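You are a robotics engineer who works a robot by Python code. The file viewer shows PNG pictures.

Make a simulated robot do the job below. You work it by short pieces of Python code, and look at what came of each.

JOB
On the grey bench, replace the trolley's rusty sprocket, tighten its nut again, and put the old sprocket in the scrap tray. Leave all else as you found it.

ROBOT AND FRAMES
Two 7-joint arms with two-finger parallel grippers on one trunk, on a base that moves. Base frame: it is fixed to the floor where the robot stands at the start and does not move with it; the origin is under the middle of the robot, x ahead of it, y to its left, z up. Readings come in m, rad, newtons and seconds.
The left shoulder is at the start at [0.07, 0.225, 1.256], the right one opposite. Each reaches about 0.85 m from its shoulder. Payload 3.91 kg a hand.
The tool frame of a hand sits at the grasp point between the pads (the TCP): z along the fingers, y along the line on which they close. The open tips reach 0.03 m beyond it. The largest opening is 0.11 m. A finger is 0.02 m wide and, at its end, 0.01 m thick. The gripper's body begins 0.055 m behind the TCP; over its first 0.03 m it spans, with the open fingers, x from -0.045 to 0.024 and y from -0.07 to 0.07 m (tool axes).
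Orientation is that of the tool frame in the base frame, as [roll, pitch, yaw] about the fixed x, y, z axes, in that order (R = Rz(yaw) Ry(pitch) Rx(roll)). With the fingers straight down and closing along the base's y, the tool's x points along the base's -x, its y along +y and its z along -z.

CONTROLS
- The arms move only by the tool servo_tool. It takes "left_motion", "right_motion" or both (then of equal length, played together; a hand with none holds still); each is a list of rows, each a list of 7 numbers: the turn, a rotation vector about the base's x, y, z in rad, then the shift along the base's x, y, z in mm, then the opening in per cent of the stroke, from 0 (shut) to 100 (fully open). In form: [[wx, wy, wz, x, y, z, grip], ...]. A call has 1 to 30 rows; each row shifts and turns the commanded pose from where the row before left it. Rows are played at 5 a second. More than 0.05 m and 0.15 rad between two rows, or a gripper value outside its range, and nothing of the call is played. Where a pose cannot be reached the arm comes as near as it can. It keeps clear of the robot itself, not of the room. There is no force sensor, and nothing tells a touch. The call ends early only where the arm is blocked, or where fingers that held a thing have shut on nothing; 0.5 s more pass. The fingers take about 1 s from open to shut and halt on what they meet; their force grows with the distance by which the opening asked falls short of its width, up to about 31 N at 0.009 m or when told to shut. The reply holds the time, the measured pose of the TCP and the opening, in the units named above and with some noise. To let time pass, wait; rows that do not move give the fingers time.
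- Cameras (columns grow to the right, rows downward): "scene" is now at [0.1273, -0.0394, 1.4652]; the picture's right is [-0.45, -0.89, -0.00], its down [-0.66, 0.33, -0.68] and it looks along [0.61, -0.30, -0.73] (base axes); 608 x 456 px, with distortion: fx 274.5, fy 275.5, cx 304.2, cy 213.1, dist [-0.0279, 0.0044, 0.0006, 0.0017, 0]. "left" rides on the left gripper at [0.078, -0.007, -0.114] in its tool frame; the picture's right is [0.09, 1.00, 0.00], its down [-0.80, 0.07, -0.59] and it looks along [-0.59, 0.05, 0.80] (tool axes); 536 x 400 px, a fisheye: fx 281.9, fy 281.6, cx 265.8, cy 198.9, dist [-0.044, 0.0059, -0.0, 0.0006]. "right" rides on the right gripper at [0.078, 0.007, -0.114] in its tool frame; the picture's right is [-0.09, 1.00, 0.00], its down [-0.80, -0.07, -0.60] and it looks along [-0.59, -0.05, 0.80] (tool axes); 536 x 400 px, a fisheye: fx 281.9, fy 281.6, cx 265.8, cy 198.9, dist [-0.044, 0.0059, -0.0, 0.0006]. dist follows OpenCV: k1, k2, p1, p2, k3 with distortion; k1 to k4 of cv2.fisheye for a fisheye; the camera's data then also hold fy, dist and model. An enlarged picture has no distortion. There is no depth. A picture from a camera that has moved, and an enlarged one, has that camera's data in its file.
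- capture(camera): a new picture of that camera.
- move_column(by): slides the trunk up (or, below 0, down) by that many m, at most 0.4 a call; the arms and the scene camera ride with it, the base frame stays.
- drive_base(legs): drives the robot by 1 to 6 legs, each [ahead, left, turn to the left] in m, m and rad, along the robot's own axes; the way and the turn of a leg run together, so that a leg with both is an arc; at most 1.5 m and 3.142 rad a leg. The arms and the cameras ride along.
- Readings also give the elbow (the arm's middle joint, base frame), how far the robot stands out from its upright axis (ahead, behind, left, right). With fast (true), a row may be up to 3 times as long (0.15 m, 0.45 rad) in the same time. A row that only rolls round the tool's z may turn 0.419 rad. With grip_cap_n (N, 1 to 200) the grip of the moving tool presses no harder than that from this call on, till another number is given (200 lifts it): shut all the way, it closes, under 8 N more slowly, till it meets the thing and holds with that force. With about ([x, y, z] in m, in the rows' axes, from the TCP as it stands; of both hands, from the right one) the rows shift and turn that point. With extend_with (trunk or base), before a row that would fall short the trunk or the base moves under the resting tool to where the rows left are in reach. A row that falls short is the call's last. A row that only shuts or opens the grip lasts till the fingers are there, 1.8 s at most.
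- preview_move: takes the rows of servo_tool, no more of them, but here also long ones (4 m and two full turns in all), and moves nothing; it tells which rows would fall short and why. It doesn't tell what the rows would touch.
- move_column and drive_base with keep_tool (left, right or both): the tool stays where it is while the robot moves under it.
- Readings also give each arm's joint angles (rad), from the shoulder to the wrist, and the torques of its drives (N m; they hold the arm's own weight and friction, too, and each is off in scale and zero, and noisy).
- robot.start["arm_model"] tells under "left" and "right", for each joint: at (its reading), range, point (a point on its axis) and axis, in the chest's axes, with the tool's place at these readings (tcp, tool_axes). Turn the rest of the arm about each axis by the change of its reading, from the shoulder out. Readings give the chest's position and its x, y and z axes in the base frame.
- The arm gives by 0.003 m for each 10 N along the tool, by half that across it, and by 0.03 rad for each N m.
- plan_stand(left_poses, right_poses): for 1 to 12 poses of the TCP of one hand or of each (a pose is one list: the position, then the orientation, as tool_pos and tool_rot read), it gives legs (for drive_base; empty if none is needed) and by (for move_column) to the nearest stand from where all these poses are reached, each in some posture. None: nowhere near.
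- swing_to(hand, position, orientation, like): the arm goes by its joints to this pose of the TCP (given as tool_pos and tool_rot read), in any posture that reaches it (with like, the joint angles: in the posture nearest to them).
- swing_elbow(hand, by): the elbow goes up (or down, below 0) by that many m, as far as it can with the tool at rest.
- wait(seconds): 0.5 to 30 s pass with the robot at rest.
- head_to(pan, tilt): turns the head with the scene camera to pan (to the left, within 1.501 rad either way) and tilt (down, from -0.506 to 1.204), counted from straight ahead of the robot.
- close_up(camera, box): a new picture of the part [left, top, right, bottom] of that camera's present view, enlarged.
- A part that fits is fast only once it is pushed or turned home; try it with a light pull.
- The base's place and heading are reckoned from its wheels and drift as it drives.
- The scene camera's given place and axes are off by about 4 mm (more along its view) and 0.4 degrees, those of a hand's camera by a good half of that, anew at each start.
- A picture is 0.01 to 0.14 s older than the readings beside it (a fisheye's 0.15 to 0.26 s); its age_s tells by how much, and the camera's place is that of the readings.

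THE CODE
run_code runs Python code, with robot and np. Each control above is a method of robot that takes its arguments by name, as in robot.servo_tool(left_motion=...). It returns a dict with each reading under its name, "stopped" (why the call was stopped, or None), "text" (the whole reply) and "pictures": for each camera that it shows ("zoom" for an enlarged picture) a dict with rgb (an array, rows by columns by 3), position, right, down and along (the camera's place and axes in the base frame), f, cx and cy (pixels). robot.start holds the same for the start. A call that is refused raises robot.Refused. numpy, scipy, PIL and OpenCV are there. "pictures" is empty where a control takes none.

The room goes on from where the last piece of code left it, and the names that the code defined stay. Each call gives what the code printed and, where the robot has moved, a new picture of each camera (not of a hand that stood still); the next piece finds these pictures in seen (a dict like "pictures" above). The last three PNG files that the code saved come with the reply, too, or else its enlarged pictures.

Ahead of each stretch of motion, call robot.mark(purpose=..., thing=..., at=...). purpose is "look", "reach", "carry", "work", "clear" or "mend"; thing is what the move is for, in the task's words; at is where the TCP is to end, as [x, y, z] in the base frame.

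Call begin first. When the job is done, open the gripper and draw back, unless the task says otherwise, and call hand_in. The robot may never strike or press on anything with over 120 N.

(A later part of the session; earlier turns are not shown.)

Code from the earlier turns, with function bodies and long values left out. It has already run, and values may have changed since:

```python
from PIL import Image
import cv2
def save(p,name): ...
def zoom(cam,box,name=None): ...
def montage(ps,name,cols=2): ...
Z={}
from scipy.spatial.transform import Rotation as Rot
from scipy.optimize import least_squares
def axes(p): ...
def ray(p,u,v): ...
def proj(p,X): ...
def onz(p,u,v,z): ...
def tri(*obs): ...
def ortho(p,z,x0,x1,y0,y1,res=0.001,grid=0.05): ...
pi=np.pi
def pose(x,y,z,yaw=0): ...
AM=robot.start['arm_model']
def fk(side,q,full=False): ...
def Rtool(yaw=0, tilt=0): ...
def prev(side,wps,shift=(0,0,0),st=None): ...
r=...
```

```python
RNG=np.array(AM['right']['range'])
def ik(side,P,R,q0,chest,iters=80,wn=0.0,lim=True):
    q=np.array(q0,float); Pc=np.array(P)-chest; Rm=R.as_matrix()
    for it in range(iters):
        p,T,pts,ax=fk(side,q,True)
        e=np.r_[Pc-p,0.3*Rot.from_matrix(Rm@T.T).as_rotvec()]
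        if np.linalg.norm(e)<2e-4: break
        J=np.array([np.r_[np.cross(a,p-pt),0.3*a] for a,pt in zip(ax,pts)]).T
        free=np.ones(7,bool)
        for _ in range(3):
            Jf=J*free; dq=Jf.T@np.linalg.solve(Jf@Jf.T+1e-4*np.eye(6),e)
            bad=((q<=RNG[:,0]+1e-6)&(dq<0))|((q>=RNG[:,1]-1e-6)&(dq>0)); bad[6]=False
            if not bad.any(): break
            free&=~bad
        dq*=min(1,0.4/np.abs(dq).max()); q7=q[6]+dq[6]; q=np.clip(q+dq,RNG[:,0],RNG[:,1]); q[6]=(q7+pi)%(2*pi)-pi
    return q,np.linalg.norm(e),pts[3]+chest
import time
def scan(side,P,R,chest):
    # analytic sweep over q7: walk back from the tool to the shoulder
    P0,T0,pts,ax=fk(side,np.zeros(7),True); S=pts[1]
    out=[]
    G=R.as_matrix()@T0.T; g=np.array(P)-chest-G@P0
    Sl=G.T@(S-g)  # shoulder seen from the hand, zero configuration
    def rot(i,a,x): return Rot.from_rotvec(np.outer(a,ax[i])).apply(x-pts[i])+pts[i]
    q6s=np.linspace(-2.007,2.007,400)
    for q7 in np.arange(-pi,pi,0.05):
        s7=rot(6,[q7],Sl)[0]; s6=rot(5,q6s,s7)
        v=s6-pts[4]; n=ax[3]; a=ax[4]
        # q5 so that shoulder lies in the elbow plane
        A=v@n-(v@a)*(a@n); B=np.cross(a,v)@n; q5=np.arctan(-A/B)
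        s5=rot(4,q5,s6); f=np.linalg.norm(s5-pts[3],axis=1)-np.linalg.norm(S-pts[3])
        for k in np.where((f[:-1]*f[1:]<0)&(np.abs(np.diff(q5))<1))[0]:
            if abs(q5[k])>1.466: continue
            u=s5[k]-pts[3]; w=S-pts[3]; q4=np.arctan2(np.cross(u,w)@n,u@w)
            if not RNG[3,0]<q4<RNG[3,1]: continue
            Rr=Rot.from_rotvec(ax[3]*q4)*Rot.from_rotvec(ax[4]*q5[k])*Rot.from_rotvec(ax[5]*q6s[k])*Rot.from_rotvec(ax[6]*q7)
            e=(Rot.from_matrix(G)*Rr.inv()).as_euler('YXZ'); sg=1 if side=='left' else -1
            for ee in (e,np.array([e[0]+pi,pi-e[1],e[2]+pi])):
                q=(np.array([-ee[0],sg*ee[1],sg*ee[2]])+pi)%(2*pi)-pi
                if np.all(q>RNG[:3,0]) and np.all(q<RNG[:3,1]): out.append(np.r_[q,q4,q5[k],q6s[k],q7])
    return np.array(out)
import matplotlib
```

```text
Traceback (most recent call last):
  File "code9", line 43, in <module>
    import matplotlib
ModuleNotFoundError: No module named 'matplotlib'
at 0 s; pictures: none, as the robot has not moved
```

```python
def summ(side,P,R,chest):
    Q=scan(side,P,R,chest)
    if len(Q)==0: return 'none'
    m=np.minimum(Q-RNG[:,0],RNG[:,1]-Q)[:,:6].min(1)
    s=''
    for name,sel in (('q6>0',Q[:,5]>0),('q6<0',Q[:,5]<=0)):
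        if sel.any():
            k=np.argmax(np.where(sel,m,-9)); s+=' | %s n=%d m=%.2f q=%s'%(name,sel.sum(),m[k],np.round(Q[k],2))
    return s
for dz in (-0.25,-0.15,-0.08,0,0.1,0.18):
    ch=np.array([0.194,-0.152,1.2556+dz]); print('dz',dz)
    for side,P in [('right',[.58,-.264,1.08]),('right',[.58,-.264,.94]),('right',[.62,-.52,.885]),('right',[.865,-.473,.885]),('left',[.58,-.264,1.08]),('left',[.58,-.264,.94]),('left',[.54,.08,.885]),('left',[.72,.13,.89])]:
        print(' ',side,P,summ(side,P,Rtool(0),ch))
```

```text
dz -0.25
  right [0.58, -0.264, 1.08]  | q6>0 n=1 m=0.02 q=[ 2.95  0.28 -2.29  1.71 -1.39  1.24  2.61]
  right [0.58, -0.264, 0.94]  | q6>0 n=6 m=0.28 q=[ 2.64  0.51 -2.13  2.05 -1.18  0.82  3.01]
  right [0.62, -0.52, 0.885]  | q6>0 n=11 m=0.20 q=[-0.25  2.36  0.22  1.91 -1.15  0.67  2.26]
  right [0.865, -0.473, 0.885] none
  left [0.58, -0.264, 1.08]  | q6>0 n=41 m=0.12 q=[ 2.85 -0.29 -2.16  1.23 -1.04  1.46  3.11]
  left [0.58, -0.264, 0.94]  | q6>0 n=23 m=0.26 q=[ 2.44 -0.14 -1.87  1.49 -1.19  0.89 -3.04]
  left [0.54, 0.08, 0.885]  | q6>0 n=3 m=0.19 q=[-0.29  2.3   0.67  2.32 -1.21  0.66  2.81]
  left [0.72, 0.13, 0.89]  | q6>0 n=9 m=0.13 q=[ 2.42  0.59 -2.44  1.53 -1.29  0.68  2.31]
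dz -0.15
  right [0.58, -0.264, 1.08]  | q6>0 n=4 m=0.19 q=[ 2.78  0.45 -2.2   1.99 -1.16  0.96  2.96]
  right [0.58, -0.264, 0.94]  | q6>0 n=6 m=0.37 q=[ 2.43  0.52 -2.18  2.14 -1.06  0.54  3.11]
  right [0.62, -0.52, 0.885]  | q6>0 n=12 m=0.34 q=[-0.49  2.23  0.26  1.94 -1.05  0.42  2.31]
  right [0.865, -0.473, 0.885]  | q6<0 n=46 m=0.23 q=[ 1.34  0.08 -0.18  0.3   1.21 -1.78 -1.24]
  left [0.58, -0.264, 1.08]  | q6>0 n=26 m=0.24 q=[ 2.56 -0.16 -1.91  1.43 -1.19  1.03 -3.09]
  left [0.58, -0.264, 0.94]  | q6>0 n=16 m=0.26 q=[ 2.23 -0.14 -1.91  1.59 -1.11  0.64 -2.94]
  left [0.54, 0.08, 0.885]  | q6>0 n=5 m=0.15 q=[-0.57  2.29  0.6   2.36 -1.07  0.33  2.86]
  left [0.72, 0.13, 0.89]  | q6>0 n=10 m=0.23 q=[ 2.15  0.7  -2.3   1.58 -1.24  0.43  2.36]
dz -0.08
  right [0.58, -0.264, 1.08]  | q6>0 n=6 m=0.36 q=[ 2.61  0.51 -2.17  2.09 -1.11  0.75  3.06]
  right [0.58, -0.264, 0.94]  | q6>0 n=7 m=0.37 q=[ 2.22  0.51 -2.2   2.14 -1.04  0.33  3.11]
  right [0.62, -0.52, 0.885]  | q6>0 n=15 m=0.39 q=[-0.72  2.18  0.33  1.91 -0.97  0.27  2.31]
  right [0.865, -0.473, 0.885]  | q6<0 n=42 m=0.37 q=[ 1.17  0.23  0.15  0.41 -1.03 -1.62  0.76]
  left [0.58, -0.264, 1.08]  | q6>0 n=19 m=0.27 q=[ 2.39 -0.13 -1.88  1.54 -1.15  0.82 -2.99]
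  left [0.58, -0.264, 0.94]  | q6>0 n=13 m=0.26 q=[ 1.97 -0.15 -1.87  1.56 -1.21  0.4  -2.99]
  left [0.54, 0.08, 0.885]  | q6>0 n=5 m=0.21 q=[-0.93  2.22  0.72  2.3  -1.09  0.08  2.81]
  left [0.72, 0.13, 0.89]  | q6>0 n=10 m=0.30 q=[ 1.96  0.72 -2.25  1.55 -1.17  0.3   2.36]
dz 0
  right [0.58, -0.264, 1.08]  | q6>0 n=6 m=0.37 q=[ 2.4   0.52 -2.18  2.15 -1.06  0.51  3.11]
  right [0.58, -0.264, 0.94]  | q6>0 n=5 m=0.35 q=[ 1.97  0.5  -2.21  2.06 -1.02  0.11  3.06] | q6<0 n=1 m=0.14 q=[ 1.66  0.62 -1.85  2.02 -1.33 -0.04  2.96]
  right [0.62, -0.52, 0.885]  | q6>0 n=15 m=0.30 q=[ 1.83  1.15 -2.26  1.77 -1.1   0.02  2.16] | q6<0 n=19 m=0.26 q=[ 1.59  1.2  -1.96  1.75 -1.21 -0.06  2.11]
  right [0.865, -0.473, 0.885]  | q6<0 n=30 m=0.48 q=[ 0.98  0.19  0.1   0.53 -0.53 -1.52  0.31]
  left [0.58, -0.264, 1.08]  | q6>0 n=15 m=0.26 q=[ 2.2  -0.14 -1.91  1.59 -1.12  0.61 -2.94]
  left [0.58, -0.264, 0.94]  | q6>0 n=11 m=0.23 q=[ 1.76 -0.17 -1.94  1.49 -1.19  0.22 -3.04] | q6<0 n=1 m=0.01 q=[ 1.52 -0.12 -1.68  1.41 -1.46 -0.04  3.11]
  left [0.54, 0.08, 0.885]  | q6<0 n=21 m=0.27 q=[ 1.63  1.02 -2.05  2.15 -1.19 -0.21  2.66]
  left [0.72, 0.13, 0.89]  | q6>0 n=9 m=0.37 q=[ 1.72  0.72 -2.16  1.45 -1.1   0.17  2.31] | q6<0 n=28 m=0.12 q=[ 1.42  0.79 -1.67  1.38 -1.35 -0.07  2.16]
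dz 0.1
  right [0.58, -0.264, 1.08]  | q6>0 n=6 m=0.34 q=[ 2.01  0.55 -2.11  2.1  -1.13  0.18  3.06]
  right [0.58, -0.264, 0.94]  | q6>0 n=1 m=0.03 q=[ 1.88  0.24 -2.53  1.92 -0.65  0.03  3.11] | q6<0 n=35 m=0.40 q=[ 1.61  0.49 -2.16  1.88 -1.01 -0.13  2.91]
  right [0.62, -0.52, 0.885]  | q6>0 n=5 m=0.19 q=[ 1.6  -0.22  2.35  1.59  0.8   0.01 -2.94] | q6<0 n=59 m=0.52 q=[ 1.38  1.07 -2.03  1.56 -0.95 -0.09  2.06]
  right [0.865, -0.473, 0.885] none
  left [0.58, -0.264, 1.08]  | q6>0 n=11 m=0.24 q=[ 1.89 -0.17 -1.93  1.54 -1.16  0.33 -2.99]
  left [0.58, -0.264, 0.94]  | q6>0 n=8 m=0.20 q=[ 1.48 -0.21 -2.    1.31 -1.15  0.02  3.11] | q6<0 n=42 m=0.22 q=[ 1.42 -0.18 -1.92  1.29 -1.22 -0.06  3.06]
  left [0.54, 0.08, 0.885]  | q6<0 n=45 m=0.47 q=[ 1.38  0.92 -2.1   1.93 -0.96 -0.34  2.51]
  left [0.72, 0.13, 0.89]  | q6>0 n=13 m=0.48 q=[ 1.43  0.64 -2.07  1.23 -0.99  0.08  2.21] | q6<0 n=64 m=0.37 q=[ 1.31  0.68 -1.84  1.19 -1.09 -0.04  2.11]
dz 0.18
  right [0.58, -0.264, 1.08]  | q6>0 n=4 m=0.37 q=[ 1.83  0.5  -2.2   2.   -1.02  0.01  3.01] | q6<0 n=3 m=0.32 q=[ 1.7   0.56 -2.05  1.98 -1.15 -0.06  2.96]
  right [0.58, -0.264, 0.94]  | q6<0 n=60 m=0.46 q=[ 1.3   0.5  -2.03  1.66 -1.   -0.29  2.71]
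  right [0.62, -0.52, 0.885]  | q6>0 n=7 m=0.32 q=[ 1.31  0.88 -2.24  1.34 -0.68  0.01  2.11] | q6<0 n=99 m=0.64 q=[ 1.1   0.95 -1.89  1.32 -0.83 -0.11  1.96]
  right [0.865, -0.473, 0.885] none
  left [0.58, -0.264, 1.08]  | q6>0 n=9 m=0.22 q=[ 1.64 -0.18 -1.95  1.43 -1.19  0.12 -3.09] | q6<0 n=21 m=0.14 q=[ 1.51 -0.15 -1.81  1.38 -1.33 -0.02  3.11]
  left [0.58, -0.264, 0.94]  | q6>0 n=5 m=0.10 q=[ 1.35 -0.3  -2.18  1.11 -0.99  0.04  3.06] | q6<0 n=65 m=0.21 q=[ 1.09 -0.19 -1.77  1.01 -1.23 -0.35  2.76]
  left [0.54, 0.08, 0.885]  | q6<0 n=82 m=0.61 q=[ 1.04  0.85 -1.9   1.69 -0.86 -0.42  2.31]
  left [0.72, 0.13, 0.89]  | q6>0 n=18 m=0.55 q=[ 1.22  0.52 -2.02  0.96 -0.89  0.08  2.11] | q6<0 n=86 m=0.62 q=[ 0.39  0.21  0.01  0.98 -0.81 -1.3   0.71]
at 0 s; pictures: none, as the robot has not moved
```

```python
def tochest(P,yaw,stand,mirror=False):
    dx,dy,th,dz=stand
    p=Rot.from_euler('z',-th).apply(np.array(P)-[dx,dy,dz]); y=yaw-th
    if mirror: p[1]*=-1; y=-y
    return p,y
def chain(wps,stand,mirror):
    out=[]
    for P,yaw,tilt in wps:
        p,y=tochest(P,yaw,stand,mirror); out.append((p,Rtool(y,tilt)))
    return out
T0=[.58,-.264]
Rw=[(T0+[1.1],1.0,0),(T0+[1.03],1.0,0),(T0+[1.1],1,0),([.56,-.52,1.0],1,0),([.56,-.52,.885],1,0),(T0+[1.1],1,0),(T0+[.96],1,0),(T0+[1.1],1,0),([.66,-.52,.89],1,0),([.865,-.473,.96],.5,0),([.865,-.473,.885],.5,0),([.85,-.46,.95],.5,0),([.72,-.37,1.05],.7,0),(T0+[1.08],1,0),(T0+[.94],1,0)]
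Lw=[(T0+[1.1],-1.67,0),(T0+[1.0],-1.67,0),(T0+[1.08],-1.67,0),([.54,.08,1.0],-1.67,0),([.54,.08,.88],-1.67,0),([.54,.08,1.0],-1.67,0),(T0+[1.08],-1.67,0),(T0+[.94],-1.67,0),(T0+[1.08],-1.67,0),([.71,.11,1.0],-1.2,0),([.71,.11,.89],-1.2,0)]
for stand in [(0.185,-0.25,0.21,0),(0.185,-0.25,0.21,0.05),(0.185,-0.25,0.3,0.0),(0.185,-0.25,0.3,0.05),(0.18,-0.3,0.3,0.05),(0.185,-0.25,0.1,0.0)]:
    print('----',stand)
    print('R',prev('left',chain(Rw,stand,True))['text'])
    print('L',prev('left',chain(Lw,stand,False))['text'])
    print('R asis',prev('right',chain(Rw,stand,False))['text'])
    for side,P in [('right',T0+[1.08]),('right',T0+[.94]),('right',[.865,-.473,.885]),('left',T0+[1.08]),('left',T0+[.94])]:
        p,y=tochest(P,0,stand); print(' ',side,P,summ(side,p,Rtool(y),np.array([.004,-.002,1.2556])))
```

```text
---- (0.185, -0.25, 0.21, 0)
R left hand would fall short: row 4, 5 (row 4: joint 3, 5 at its end (1 is at the shoulder); short by 0.038 m and 0.0 rad; another posture of the arm reaches the last pose; with extend_with the robot looks for a place from which the rows are in reach)
L every row is in reach
R asis right hand would fall short: row 2, 3, 7, 8, 10, 11, 12, 14, 15 (row 2: the arm would meet the other arm; short by 0.064 m and 0.0 rad; another posture of the arm reaches the last pose; with extend_with the robot looks for a place from which the rows are in reach)
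  right [0.58, -0.264, 1.08]  | q6>0 n=7 m=0.36 q=[ 2.42  0.46 -2.19  2.15 -1.    0.53 -2.89]
  right [0.58, -0.264, 0.94]  | q6>0 n=5 m=0.35 q=[ 1.87  0.49 -2.09  2.05 -1.12  0.07 -2.99] | q6<0 n=2 m=0.19 q=[ 1.72  0.55 -1.92  2.03 -1.27 -0.01 -3.04]
  right [0.865, -0.473, 0.885]  | q6>0 n=26 m=0.34 q=[ 1.57 -0.01  2.18  0.74  1.13  0.44 -2.19] | q6<0 n=74 m=0.34 q=[ 0.85  0.12 -0.    0.75  1.11 -1.66 -0.99]
  left [0.58, -0.264, 1.08]  | q6>0 n=16 m=0.32 q=[ 2.19 -0.08 -1.89  1.67 -1.13  0.58 -3.14]
  left [0.58, -0.264, 0.94]  | q6>0 n=11 m=0.29 q=[ 1.77 -0.12 -1.94  1.58 -1.18  0.2   3.06]
---- (0.185, -0.25, 0.21, 0.05)
R every row is in reach
L every row is in reach
R asis right hand would fall short: row 2, 3, 7, 8, 10, 11, 12, 13, 14, 15 (row 2: joint 1, 2 at its end (1 is at the shoulder); short by 0.058 m and 0.0 rad; another posture of the arm reaches the last pose; with extend_with the robot looks for a place from which the rows are in reach)
  right [0.58, -0.264, 1.08]  | q6>0 n=6 m=0.36 q=[ 2.28  0.44 -2.21  2.15 -0.99  0.38 -2.89]
  right [0.58, -0.264, 0.94]  | q6>0 n=4 m=0.31 q=[ 1.85  0.4  -2.26  1.99 -0.95  0.02 -2.99] | q6<0 n=14 m=0.41 q=[ 1.75  0.46 -2.14  1.97 -1.06 -0.04 -3.04]
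  right [0.865, -0.473, 0.885]  | q6>0 n=33 m=0.38 q=[ 1.44  0.42 -2.19  0.58 -1.06  0.47  2.11] | q6<0 n=60 m=0.53 q=[ 0.79  0.28  0.16  0.68 -0.92 -1.47  0.81]
  left [0.58, -0.264, 1.08]  | q6>0 n=14 m=0.30 q=[ 2.06 -0.1  -1.92  1.67 -1.13  0.45 -3.14]
  left [0.58, -0.264, 0.94]  | q6>0 n=10 m=0.27 q=[ 1.64 -0.13 -1.98  1.51 -1.15  0.1   3.01] | q6<0 n=23 m=0.13 q=[ 1.48 -0.08 -1.81  1.46 -1.33 -0.07  2.91]
---- (0.185, -0.25, 0.3, 0.0)
R left hand would fall short: row 4, 5 (row 4: joint 3, 5 at its end (1 is at the shoulder); short by 0.087 m and 0.0 rad; another posture of the arm reaches the last pose; with extend_with the robot looks for a place from which the rows are in reach)
L every row is in reach
R asis every row is in reach
  right [0.58, -0.264, 1.08]  | q6>0 n=7 m=0.30 q=[ 2.36  0.63 -2.11  2.22 -1.16  0.47 -2.89]
  right [0.58, -0.264, 0.94]  | q6>0 n=4 m=0.38 q=[ 1.94  0.59 -2.18  2.13 -1.07  0.06 -2.94] | q6<0 n=2 m=0.22 q=[ 1.77  0.66 -1.98  2.11 -1.24 -0.02 -2.99]
  right [0.865, -0.473, 0.885]  | q6>0 n=23 m=0.37 q=[ 1.62  0.02  2.17  0.91  1.1   0.39 -2.29] | q6<0 n=57 m=0.24 q=[ 0.76  0.24 -0.01  0.87  1.19 -1.77 -1.04]
  left [0.58, -0.264, 1.08]  | q6>0 n=14 m=0.22 q=[ 2.16 -0.18 -1.84  1.57 -1.18  0.58  3.06]
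  left [0.58, -0.264, 0.94]  | q6>0 n=9 m=0.19 q=[ 1.71 -0.21 -1.88  1.47 -1.25  0.17  2.96] | q6<0 n=1 m=0.01 q=[ 1.52 -0.17 -1.68  1.41 -1.46 -0.04  2.86]
---- (0.185, -0.25, 0.3, 0.05)
R left hand would fall short: row 4, 5 (row 4: joint 3, 5 at its end (1 is at the shoulder); short by 0.062 m and 0.0 rad; another posture of the arm reaches the last pose; with extend_with the robot looks for a place from which the rows are in reach)
L every row is in reach
R asis every row is in reach
  right [0.58, -0.264, 1.08]  | q6>0 n=7 m=0.30 q=[ 2.22  0.61 -2.15  2.21 -1.12  0.32 -2.89]
  right [0.58, -0.264, 0.94]  | q6>0 n=2 m=0.11 q=[ 1.99  0.4  -2.46  2.08 -0.77  0.04 -2.89] | q6<0 n=14 m=0.35 q=[ 1.8   0.56 -2.22  2.05 -1.02 -0.06 -2.99]
  right [0.865, -0.473, 0.885]  | q6>0 n=25 m=0.41 q=[ 1.48  0.63 -2.16  0.79 -1.03  0.38  2.16] | q6<0 n=76 m=0.45 q=[ 0.73  0.15  0.19  0.82  1.   -1.55 -0.94]
  left [0.58, -0.264, 1.08]  | q6>0 n=12 m=0.21 q=[ 2.03 -0.2  -1.87  1.57 -1.17  0.45  3.06]
  left [0.58, -0.264, 0.94]  | q6>0 n=7 m=0.17 q=[ 1.59 -0.23 -1.93  1.4  -1.21  0.08  2.91] | q6<0 n=25 m=0.17 q=[ 1.51 -0.21 -1.85  1.37 -1.3  -0.01  2.86]
---- (0.18, -0.3, 0.3, 0.05)
R every row is in reach
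L every row is in reach
R asis right hand would fall short: row 1, 2, 3, 6, 7, 8, 10, 11, 12, 13, 14, 15 (row 1: joint 1, 2 at its end (1 is at the shoulder); short by 0.013 m and 0.017 rad; another posture of the arm reaches the last pose; with extend_with the robot looks for a place from which the rows are in reach)
  right [0.58, -0.264, 1.08]  | q6>0 n=6 m=0.35 q=[ 2.28  0.39 -2.21  2.1  -0.96  0.4  -2.79]
  right [0.58, -0.264, 0.94]  | q6>0 n=4 m=0.31 q=[ 1.85  0.35 -2.26  1.94 -0.93  0.05 -2.89] | q6<0 n=15 m=0.42 q=[ 1.76  0.41 -2.15  1.93 -1.04 -0.01 -2.94]
  right [0.865, -0.473, 0.885]  | q6>0 n=26 m=0.41 q=[ 1.46  0.52 -2.14  0.73 -1.06  0.38  2.21] | q6<0 n=74 m=0.47 q=[ 0.76  0.09  0.14  0.78  0.98 -1.53 -0.84]
  left [0.58, -0.264, 1.08]  | q6>0 n=14 m=0.32 q=[ 2.12 -0.08 -1.99  1.69 -1.04  0.49  3.06]
  left [0.58, -0.264, 0.94]  | q6>0 n=10 m=0.29 q=[ 1.68 -0.11 -2.02  1.52 -1.11  0.13  2.91] | q6<0 n=23 m=0.18 q=[ 1.52 -0.05 -1.85  1.48 -1.29 -0.03  2.81]
---- (0.185, -0.25, 0.1, 0.0)
R every row is in reach
L every row is in reach
R asis right hand would fall short: row 1, 2, 3, 4, 6, 7, 8, 9, 10, 11, 12, 13, 14, 15 (row 1: the arm would meet the other arm; short by 0.049 m and 0.122 rad; another posture of the arm reaches the last pose; with extend_with the robot looks for a place from which the rows are in reach)
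  right [0.58, -0.264, 1.08]  | q6>0 n=8 m=0.46 q=[ 2.35  0.34 -2.11  2.05 -1.01  0.54 -2.94]
  right [0.58, -0.264, 0.94]  | q6>0 n=7 m=0.38 q=[ 1.96  0.29 -2.18  1.97 -0.98  0.17 -2.99] | q6<0 n=1 m=0.06 q=[ 1.57  0.43 -1.75  1.91 -1.4  -0.06 -3.14]
  right [0.865, -0.473, 0.885]  | q6>0 n=18 m=0.29 q=[ 1.47  0.17 -2.28  0.34 -1.17  0.63  2.01] | q6<0 n=48 m=0.46 q=[ 0.95  0.18  0.1   0.59 -0.97 -1.54  0.86]
  left [0.58, -0.264, 1.08]  | q6>0 n=16 m=0.41 q=[ 2.32  0.01 -2.04  1.8  -0.95  0.63 -2.99]
  left [0.58, -0.264, 0.94]  | q6>0 n=12 m=0.38 q=[ 1.88 -0.02 -2.05  1.71 -1.05  0.24 -3.09]
at 0 s; pictures: scene
```

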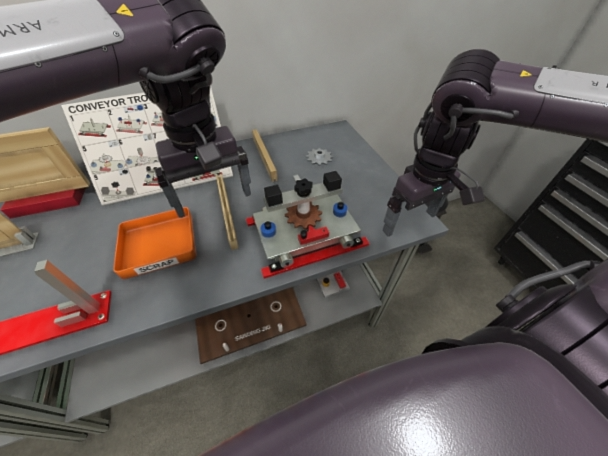

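```python
robot.mark(purpose='reach',thing="trolley's nut",at=[.58,-.264,1.03])
r=robot.move_column(by=0.05); print(r['stopped'])
r=robot.drive_base(legs=[[0.165,-0.263,0.15]]); print(r['text'])
r=robot.head_to(pan=-0.25,tilt=0.9); print(r['text']); last=r
```

```text
None
time_s: 4.0
left_tool_pos: [0.699, -0.2259, 1.1918]
left_tool_rot: [3.139, -0.001, -2.994]
left_gripper_width: 0.1102
left_joint angles: [2.124, -0.058, -1.897, 1.194, -1.459, 0.641, 2.768]
left_joint torques: [15.88, 3.9, 6.9, -5.39, -0.04, -0.01, 0.01]
left_elbow: [0.4783, -0.0186, 1.458]
right_tool_pos: [0.6055, -0.6035, 1.1033]
right_tool_rot: [3.138, -0.002, -2.991]
right_gripper_width: 0.1099
right_joint angles: [-0.007, 1.887, 0.04, 2.094, -1.436, 0.286, 2.121]
right_joint torques: [7.58, 11.55, 8.22, -1.59, 0.09, 0.06, -0.08]
right_elbow: [0.3533, -0.7448, 1.3985]
trunk travel left (down, up): [-0.801, 0.139]
robot x, y, heading: [0.1845, -0.2537, 0.148]
stands out: [0.561, 0.265, 0.28, 0.59]
chest position: [0.1927, -0.2567, 1.3063]
chest axes: [[0.9889, 0.1483, -0.0041], [-0.1483, 0.9889, 0.0029], [0.0045, -0.0022, 1.0]]
head pan, tilt: [-0.464, 0.82]
time_s: 5.2
left_tool_pos: [0.6986, -0.2256, 1.192]
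left_tool_rot: [3.139, 0.001, -2.994]
left_gripper_width: 0.1102
left_joint angles: [2.124, -0.059, -1.899, 1.192, -1.459, 0.641, 2.766]
left_joint torques: [15.35, 3.97, 6.94, -5.28, -0.01, 0.04, -0.07]
left_elbow: [0.4802, -0.018, 1.4567]
right_tool_pos: [0.6054, -0.6033, 1.1034]
right_tool_rot: [3.138, -0.002, -2.991]
right_gripper_width: 0.1099
right_joint angles: [-0.009, 1.887, 0.04, 2.093, -1.435, 0.286, 2.119]
right_joint torques: [7.82, 11.05, 8.06, -1.97, 0.01, 0.07, -0.1]
right_elbow: [0.3518, -0.7432, 1.4014]
trunk travel left (down, up): [-0.801, 0.139]
robot x, y, heading: [0.1844, -0.2536, 0.148]
stands out: [0.561, 0.265, 0.28, 0.59]
chest position: [0.1913, -0.2562, 1.3055]
chest axes: [[0.9889, 0.1484, -0.0037], [-0.1484, 0.9889, 0.0024], [0.004, -0.0018, 1.0]]
head pan, tilt: [-0.25, 0.901]
at 5 s; pictures: scene, right, left
```

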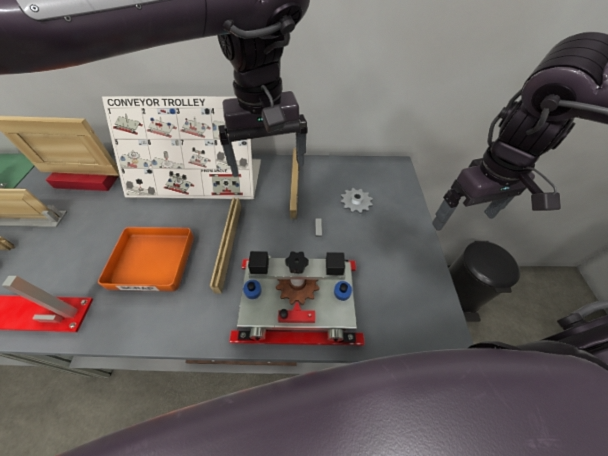

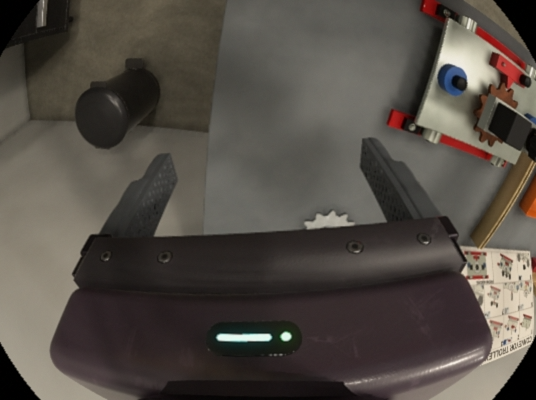

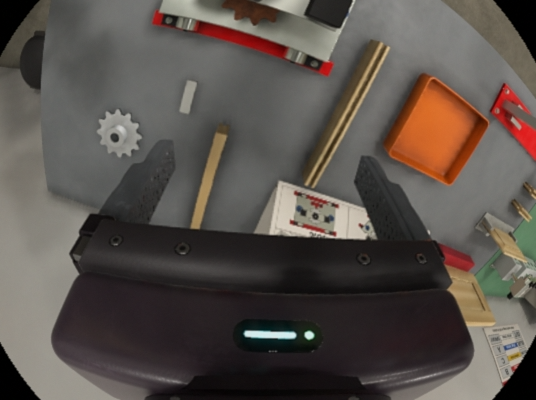

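```python
S1=dict(seen)
montage([zoom('scene',b) for b in ([165,100,245,150],[175,135,245,180],[155,160,245,205])]+[zoom('left',[270,175,360,245])],'a.png')
Z['t1']=zoom('scene',[243,240,353,322]);Z['t2']=zoom('scene',[222,240,372,352]);Z['t3']=zoom('scene',[325,178,387,224]);Z['t4']=zoom('scene',[267,245,327,290])
Z['tr']=zoom('right',[430,50,536,180]);Z['tl']=zoom('left',[85,100,155,165]);Z['tl2']=zoom('left',[190,0,320,50]);Z['trp']=zoom('right',[460,240,536,370])
montage([Z['t1'],Z['t2'],Z['t3'],Z['t4']],'b.png');montage([Z['tr'],Z['tl'],Z['tl2'],Z['trp']],'c.png')
Z['tw']=zoom('scene',[80,130,480,380])
```

```text
at 5 s; pictures: a.png, b.png, c.png
```

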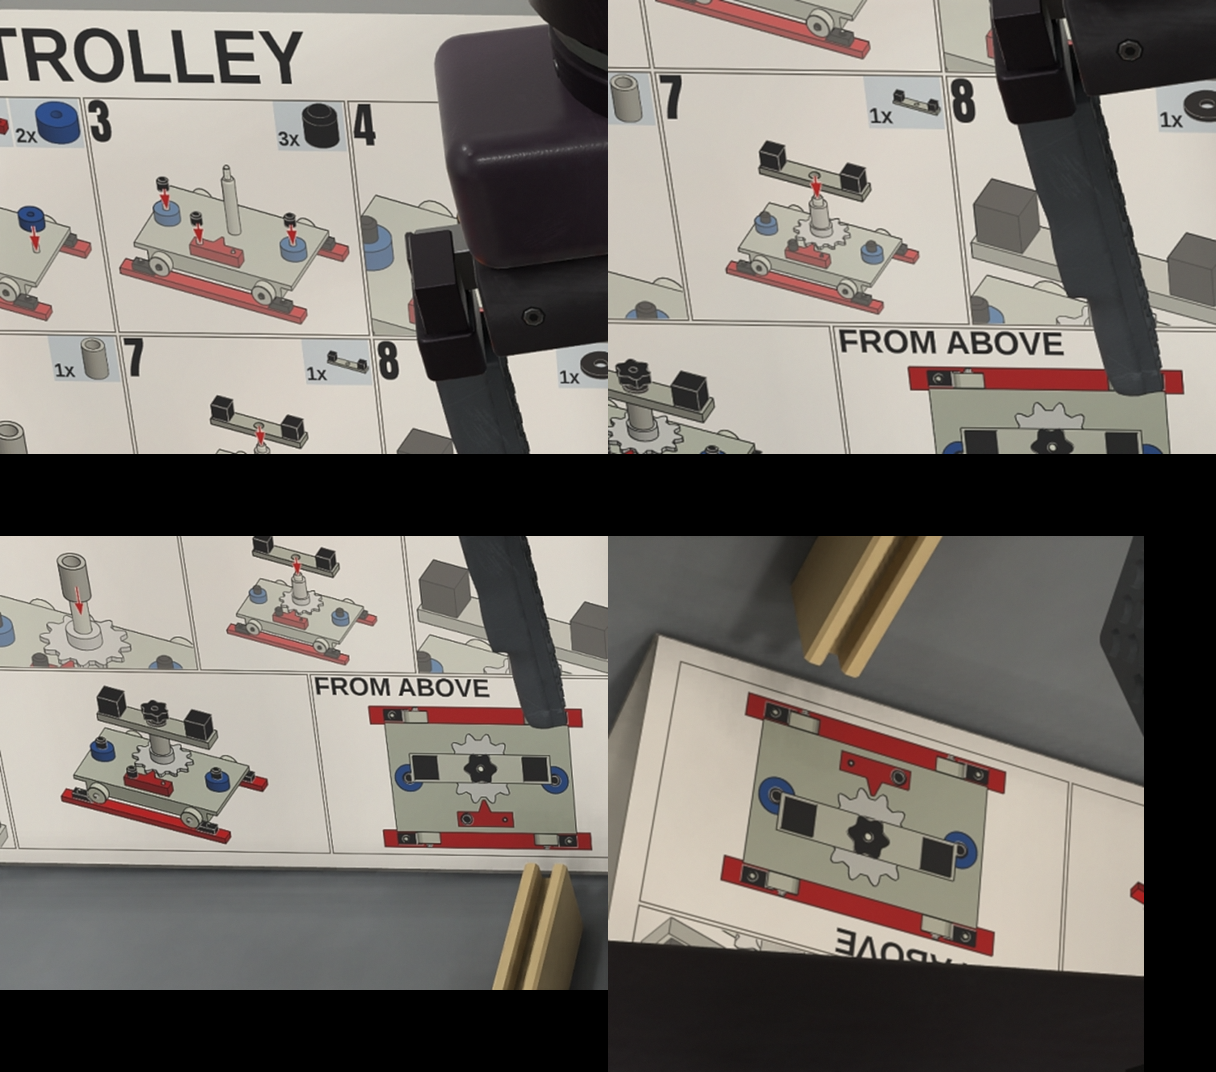

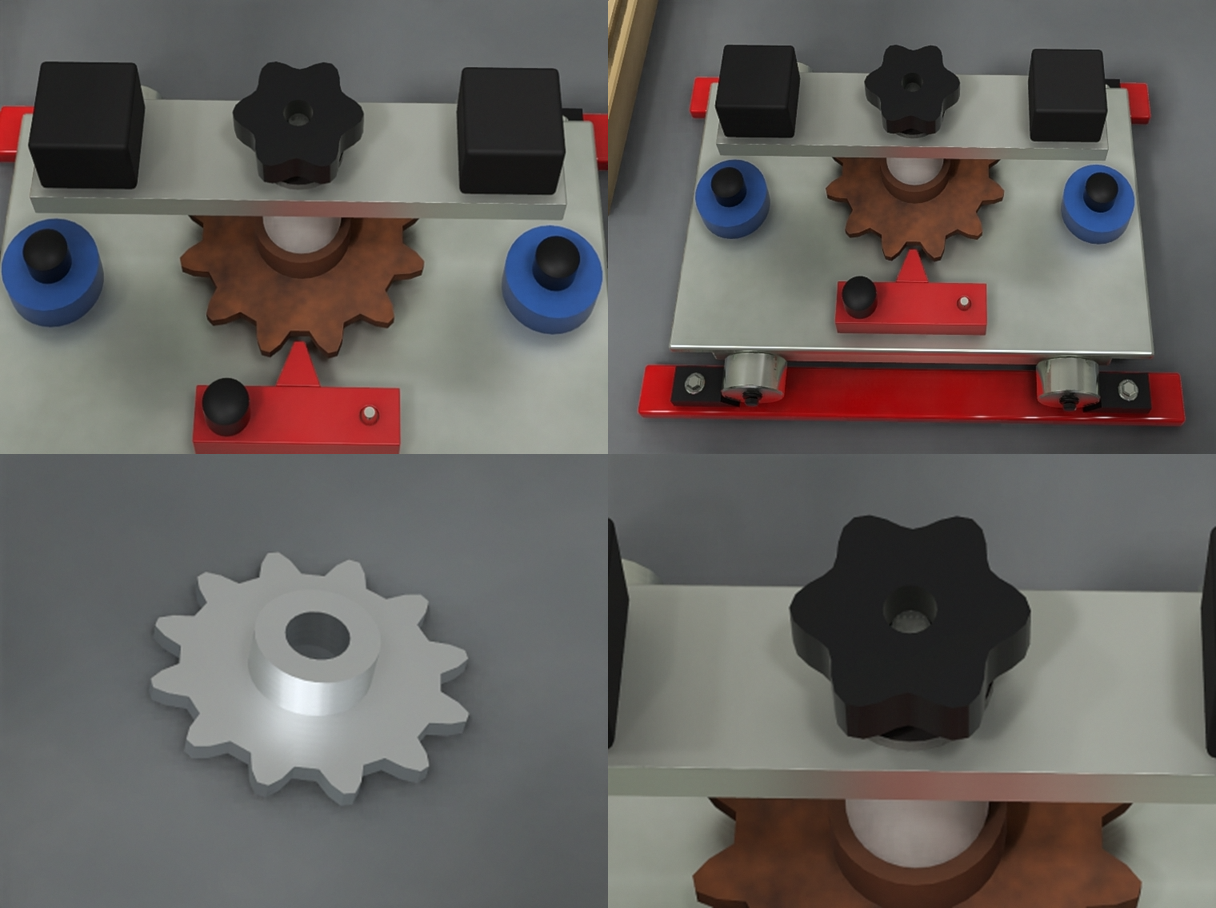

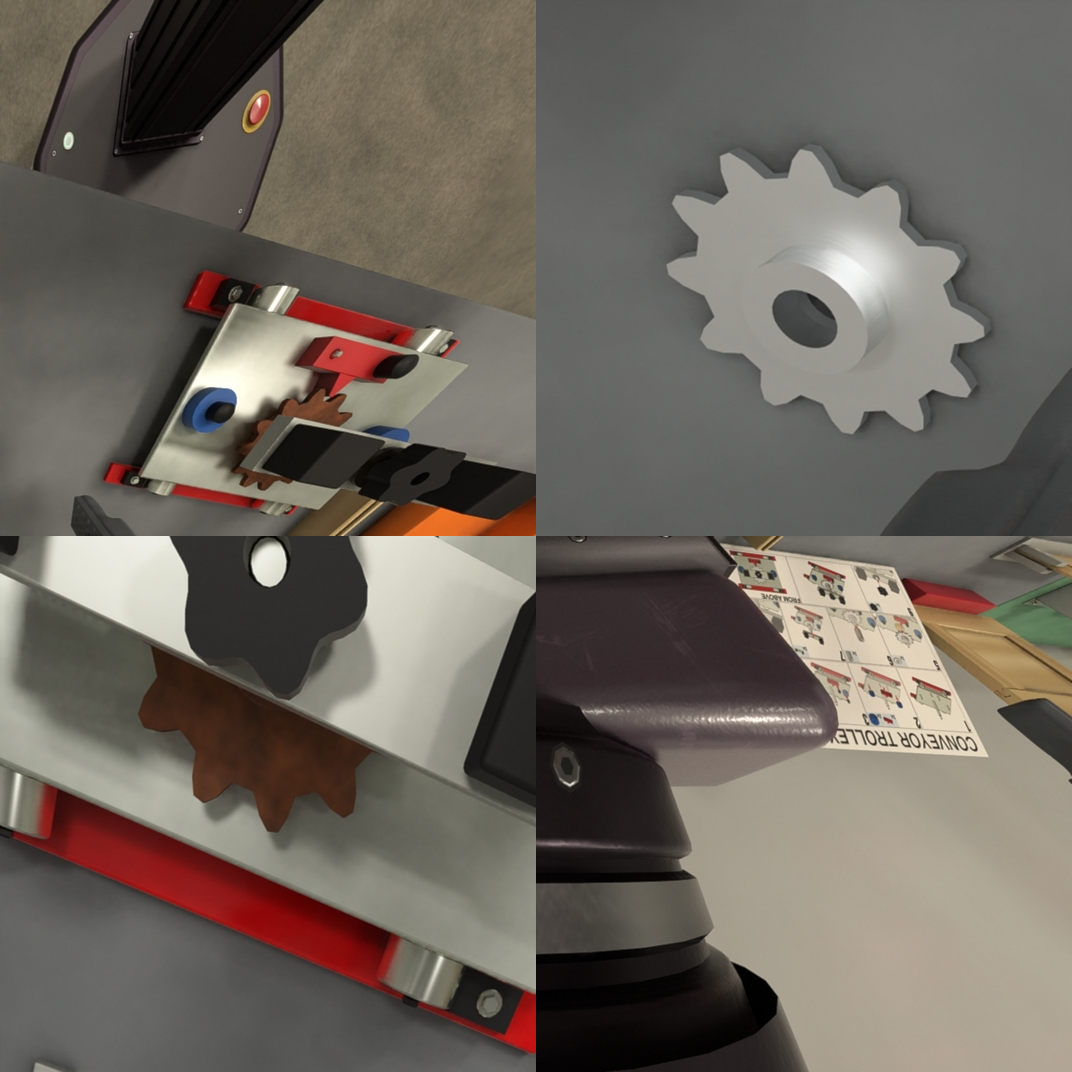

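```python
print('nut top',tri((Z['t4'],910-608,608-454),(Z['tr'],419,478)))
print('pawl pin',tri((Z['t1'],370,412),(Z['tr'],338,354)))
print('bolt R',tri((Z['t2'],1129-608,390),(Z['tr'],235,294)))
print('plate FR',tri((Z['t2'],1153-608,353),(Z['tr'],234,304)))
print('plate FL',tri((Z['t2'],671-608,348),(Z['tr'],469,365)))
print('plate BR',tri((Z['t2'],1128-608,88),(Z['tr'],139,474)))
print('bar FR',tri((Z['t1'],566,205),(Z['tr'],281,415)))
print('new',tri((Z['t3'],318,636-454),(Z['tl'],805-536,318)))
print('new tooth',tri((Z['t3'],468,657-454),(Z['tl'],674-536,199)),tri((Z['t3'],468,657-454),(Z['tl'],668-536,267)))
print('new tooth',tri((Z['t3'],151,682-454),(Z['tl'],984-536,330)),tri((Z['t3'],345,793-454),(Z['tl'],805-536,151)))
def grid(p,name,box=None,k=2,gam=1.0):
    im=p['rgb']; 
    if box is None: box=[0,0,im.shape[1],im.shape[0]]
    im=im[box[1]:box[3],box[0]:box[2]]
    im=(255*(im/255.)**gam).astype(np.uint8)
    im=cv2.resize(im,None,fx=k,fy=k,interpolation=cv2.INTER_CUBIC)
    if name: Image.fromarray(im).save(name)
    return im
grid(Z['s1'],'a.png',gam=.6);grid(Z['t1'],'b.png',gam=.6)
Image.fromarray(ortho(Z['tw'],0.85,0.35,1.15,-0.8,0.35)).save('c.png')
```

```text
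nut top (array([ 0.5768, -0.2666,  1.0246]), array([2.5083, 2.5083]))
pawl pin (array([ 0.5004, -0.286 ,  0.9249]), array([2.7669, 2.7669]))
bolt R (array([ 0.4598, -0.371 ,  0.8784]), array([2.6167, 2.6167]))
plate FR (array([ 0.471 , -0.3834,  0.9012]), array([3.0586, 3.0586]))
plate FL (array([ 0.4981, -0.1307,  0.9062]), array([2.2016, 2.2016]))
plate BR (array([ 0.6259, -0.4016,  0.8993]), array([3.5413, 3.5413]))
bar FR (array([ 0.547 , -0.364 ,  0.9867]), array([4.3653, 4.3653]))
new (array([ 0.8619, -0.4742,  0.8737]), array([0.6903, 0.6903]))
new tooth (array([ 0.8236, -0.5032,  0.8962]), array([7.5552, 7.5552])) (array([ 0.8632, -0.5264,  0.8562]), array([0.6643, 0.6643]))
new tooth (array([ 0.8591, -0.4215,  0.8609]), array([0.7283, 0.7283])) (array([ 0.8093, -0.4733,  0.861 ]), array([0.0152, 0.0152]))
at 5 s; pictures: a.png, b.png, c.png
```

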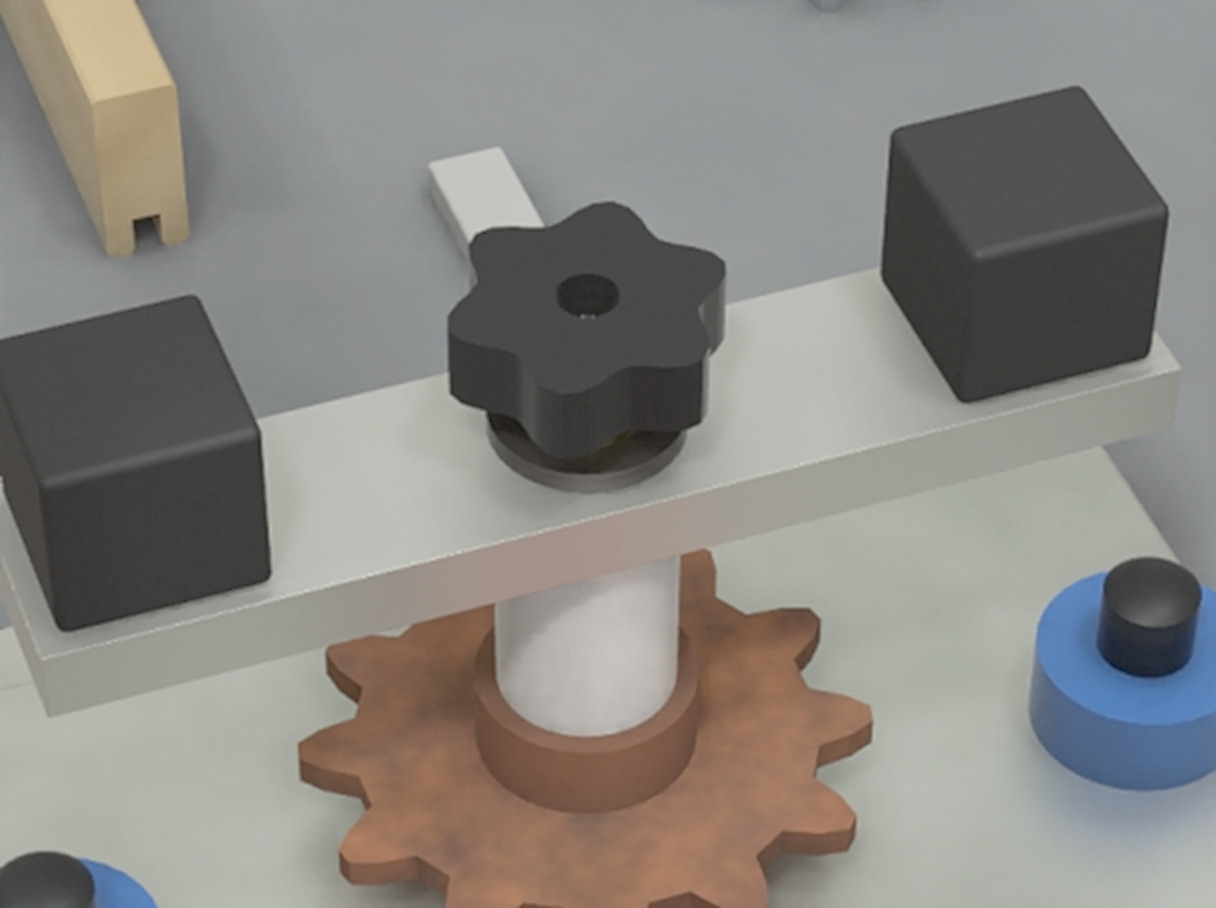

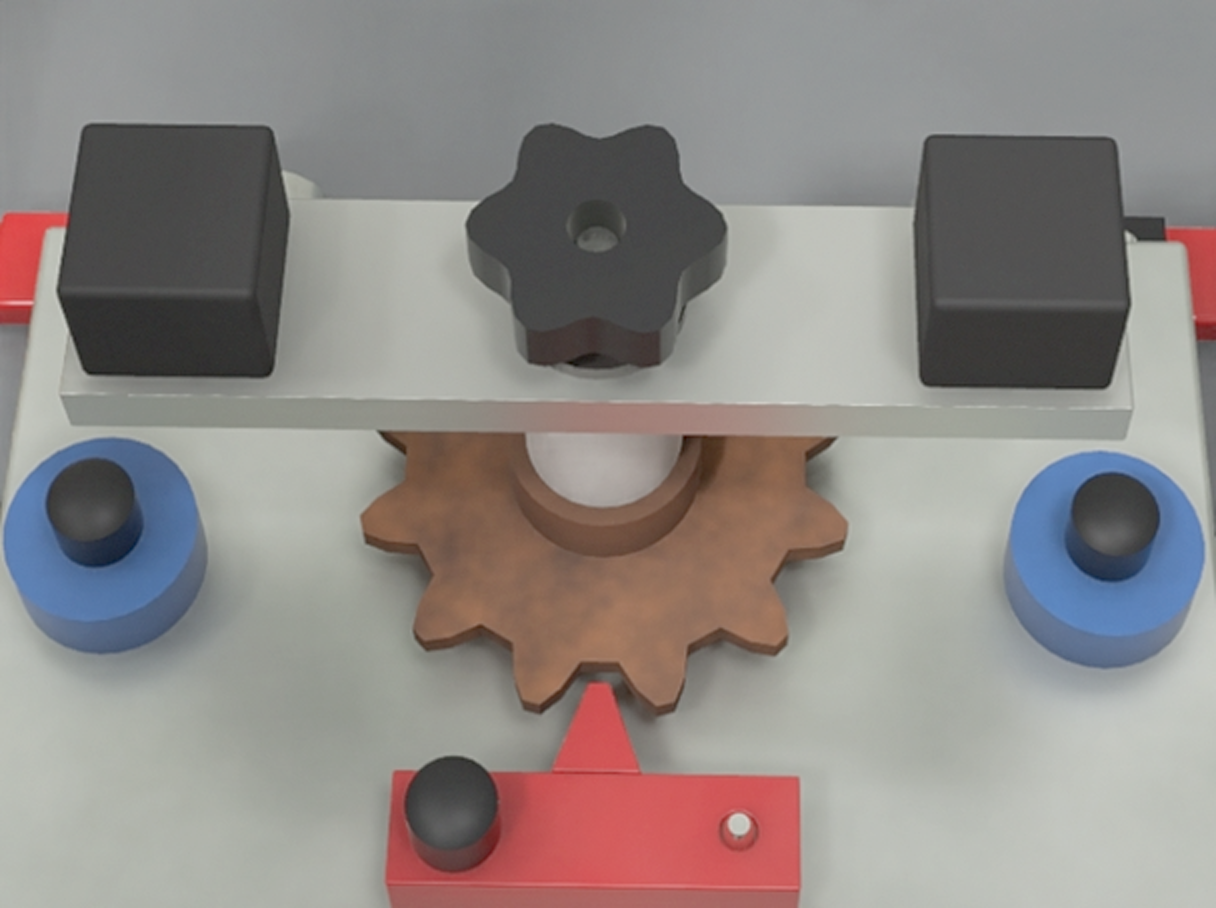

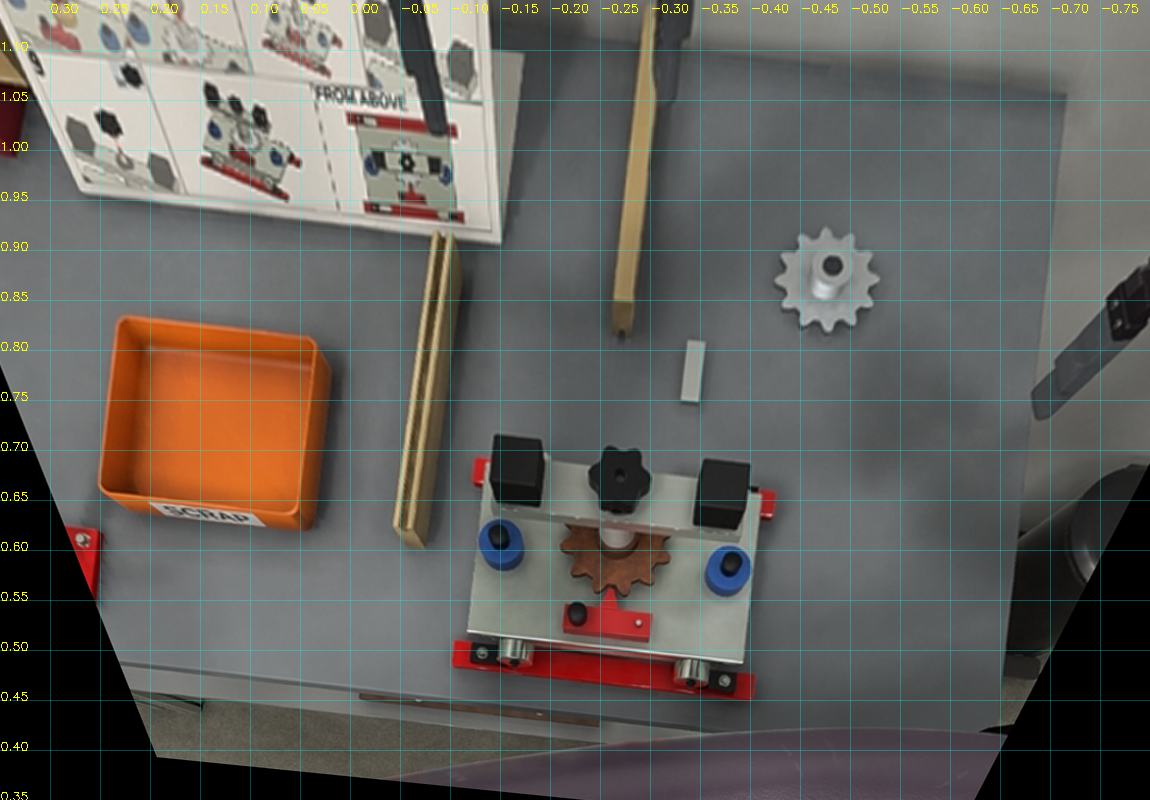

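```python
OBS=[]  # (point name, picture key, u, v)
META={}
for k in ('s0','s1','s2','s3','s4','sb'): META[k]=('scene',0)
for k in ('l1','l2','l3','lb2'): META[k]=('left',0)
for k in ('r1','rb','rb2'): META[k]=('right',0)
for k in ('t1','t2','t3','t4','tw'): META[k]=('scene',1)
META['tr']=('right',1);META['tl']=('left',1);META['tl2']=('left',1)
def add(n,*o):
    for k,u,v in o: OBS.append((n,k,u,v))
add('nut',('s1',293.5,147),('l1',317,301),('t4',302,154),('tr',419,478))
add('pin',('s2',409,262),('l2',236,230),('r1',221,319),('t1',369.3,412),('tr',338,354))
add('new',('s3',300.5,176),('l3',281,322),('t3',318,182),('tl',269,318))
add('boltR',('s0',460,291),('l2',54,83),('r1',68,234),('t2',521,390),('tr',235,294))
add('boltL',('s0',187,375),('r1',442,241),('t2',87,382))
add('pFR',('s0',468,260),('r1',52,270),('t2',545,353),('tr',234,304))
add('pFL',('s0',165,350),('r1',472,276),('t2',63,348),('tr',469,365))
add('pBR',('t2',520,88),('tr',139,474))
add('barFR',('s1',590,184),('l1',127,202),('t1',566,204),('tr',281,415))
add('barFL',('s1',21,329),('t1',30,197))
add('tip',('s2',302,231),('l2',326,315),('t1',299,342))
add('nt1',('t3',468,203),('tl',132,267));add('nt2',('t3',151,228),('tl',448,330));add('nt3',('t3',345,339),('tl',269,151))
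add('shR',('sb',519,214),('rb2',214,302));add('shL',('sb',44,397),('rb',516,403))
add('bs1',('rb',123,161),('lb2',490,202));add('bs2',('rb',179,207),('lb2',526,243));add('bs3',('rb',93,66),('lb2',467,129))
CAL={c:np.zeros(6) for c in ('scene','left','right')}; DRIFT=np.zeros(3)
def corr(p,cam,cal=None,stand=1,drift=None):
    c=(cal or CAL)[cam]; A=axes(p); q=dict(p)
    pos=np.array(p['position'])+A@c[:3]; A=A@Rot.from_rotvec(c[3:]).as_matrix()
    if stand==0:
        d=DRIFT if drift is None else drift; Rz=Rot.from_euler('z',d[2]).as_matrix(); pos=Rz@pos+[d[0],d[1],0]; A=Rz@A
    q['position']=pos;q['right'],q['down'],q['along']=A.T; return q
def C(k): return corr(Z[k],META[k][0],stand=META[k][1])
FIX={}
def bundle(verbose=True):
    global DRIFT
    names=sorted({o[0] for o in OBS if sum(p[0]==o[0] for p in OBS)>1}); obs=[o for o in OBS if o[0] in names]
    X0=np.array([tri(*[(C(k),u,v) for m,k,u,v in obs if m==n])[0] for n in names])
    dirs=[axes(Z[k]).T@ray(Z[k],u,v)[1] for n,k,u,v in obs]
    def f(x):
        cal={c:x[6*i:6*i+6] for i,c in enumerate(CAL)}; d=x[18:21]; X=x[21:].reshape(-1,3)
        ps={k:corr(Z[k],META[k][0],cal,META[k][1],d) for k in {o[1] for o in obs}}; res=[]
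        for (n,k,u,v),dd in zip(obs,dirs):
            p=ps[k]; c=(X[names.index(n)]-p['position'])@np.array([p['right'],p['down'],p['along']]).T
            res+=list((c-dd*(c@dd))/(0.0003+0.001*np.linalg.norm(c)))
        res+=list(cal['scene']/[.003,.003,.005,.005,.005,.005])+list(cal['left']/[.0015,.0015,.0025,.003,.003,.003])+list(cal['right']/[.0015,.0015,.0025,.003,.003,.003])+list(d/[.005,.005,.01])
        for n,(P,s) in FIX.items(): res+=list((X[names.index(n)]-P)/s)
        return np.array(res)
    s=least_squares(f,np.r_[np.concatenate(list(CAL.values())),DRIFT,X0.ravel()],loss='soft_l1',f_scale=2,x_scale=0.002)
    for i,c in enumerate(CAL): CAL[c]=s.x[6*i:6*i+6]
    DRIFT=s.x[18:21]; PT=dict(zip(names,s.x[21:].reshape(-1,3)))
    if verbose:
        for c in CAL: print(c,CAL[c]*1000)
        print('drift',DRIFT*1000,'rms',np.sqrt(np.mean(s.fun**2)))
        e=np.linalg.norm(s.fun[:3*len(obs)].reshape(-1,3),axis=1)
        for n in names: print(n,PT[n],[(o[1],round(x,1)) for o,x in zip(obs,e) if o[0]==n and x>1.5])
    return PT
PT=bundle()
def zonaxis(p,u,v,xy):
    o,d=ray(p,u,v); t=(np.array(xy[:2])-o[:2])@d[:2]/(d[:2]@d[:2]); X=o+t*d; return X[2],np.linalg.norm(X[:2]-xy[:2])
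ax0=PT['nut'][:2]; p=C('s1'); n=(p['position'][:2]-ax0);n/=np.linalg.norm(n)
for name,l,rr,pts in [('washer',(488,420),(687,420),[(587,477),(587,491)]),('spacer',(497,670),(679,670),[(587,737)]),('hub',(474,680),(700,680),[(587,754),(587,806)])]:
    R_=(zonaxis(p,l[0]/2,l[1]/2,ax0)[1]+zonaxis(p,rr[0]/2,rr[1]/2,ax0)[1])/2
    print(name,2*R_,[zonaxis(p,u/2,v/2,ax0+n*R_)[0] for u,v in pts])
print('bar',zonaxis(p,21,329,PT['barFL']),zonaxis(p,25.5,358,PT['barFL']))
zb=PT['barFR'][2]; print('bar back',onz(C('t1'),150,100,zb),onz(C('t1'),450,103,zb))
l=onz(p,565/2,394/2,PT['nut'][2]);print('lobe',l-PT['nut'],zonaxis(p,565/2,458/2,l))
for uv in [(790,608),(1030,610),(855,517),(970,518),(848,703),(968,705)]:
    d=onz(C('t4'),uv[0]-608,uv[1]-454,PT['nut'][2])-PT['nut']; print(np.linalg.norm(d),np.degrees(np.arctan2(d[1],d[0])))
d=PT['barFL']-PT['barFR'];print('bar dir',np.degrees(np.arctan2(d[1],d[0])),np.linalg.norm(d));d=PT['pFL']-PT['pFR'];print(np.degrees(np.arctan2(d[1],d[0])),np.linalg.norm(d))
```

```text
scene [ 0.4245  3.0886 -9.3151  0.7457 -2.3098  3.441 ]
left [ 0.2325 -0.1798 -0.5882 -0.6409  0.9727  0.2859]
right [ 0.6669  0.4596  2.5099  4.4188 -1.7332  2.679 ]
drift [-1.0773  0.0573 -3.6214] rms 0.5469036330180445
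barFL [ 0.5675 -0.1626  0.9919] []
barFR [ 0.5466 -0.3645  0.9855] [('t1', np.float64(2.5)), ('tr', np.float64(4.0))]
boltL [ 0.4838 -0.1337  0.8774] []
boltR [ 0.4578 -0.369   0.8738] []
bs1 [ 0.1537 -0.1608  0.2731] []
bs2 [ 0.2163 -0.0627  0.2733] []
bs3 [ 0.0521 -0.2143  0.272 ] []
new [ 0.8638 -0.4762  0.8685] []
nt1 [ 0.8667 -0.53    0.8484] []
nt2 [ 0.8622 -0.423   0.854 ] []
nt3 [ 0.812  -0.4762  0.8535] []
nut [ 0.5768 -0.2643  1.0199] []
pBR [ 0.6247 -0.4011  0.895 ] [('t2', np.float64(1.9))]
pFL [ 0.4974 -0.124   0.8988] []
pFR [ 0.4689 -0.3814  0.8963] []
pin [ 0.499  -0.2829  0.9195] []
shL [0.5816 0.6628 0.3042] []
shR [ 0.4409 -0.5826  0.2983] []
tip [ 0.5309 -0.2586  0.915 ] []
washer 0.03337042327009655 [np.float64(0.9949574117643712), np.float64(0.9917604423479955)]
spacer 0.032473435660106714 [np.float64(0.9312946314195543)]
hub 0.040416242241084886 [np.float64(0.9312101906005378), np.float64(0.9175098442632683)]
bar (np.float64(0.9915482416310515), np.float64(0.00032288399226027714)) (np.float64(0.9779815775430237), np.float64(0.0003903027830117541))
bar back [ 0.6077 -0.2074  0.9855] [ 0.5941 -0.3252  0.9855]
lobe [-0.0198  0.0133  0.    ] (np.float64(1.0059113821498546), np.float64(0.00013915615267805627))
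0.023920645014569007 81.95962260693712
0.024101586607919945 -94.95149996797777
0.024633322668453132 22.04885633355691
0.024616999751563146 -35.05791371607493
0.02306638928319256 143.850834589721
0.023556107381082197 -155.75679552621696
bar dir 84.08915502067357 0.20315653777653508
83.69522311276434 0.25893889873430054
at 5 s; pictures: none, as the robot has not moved
```

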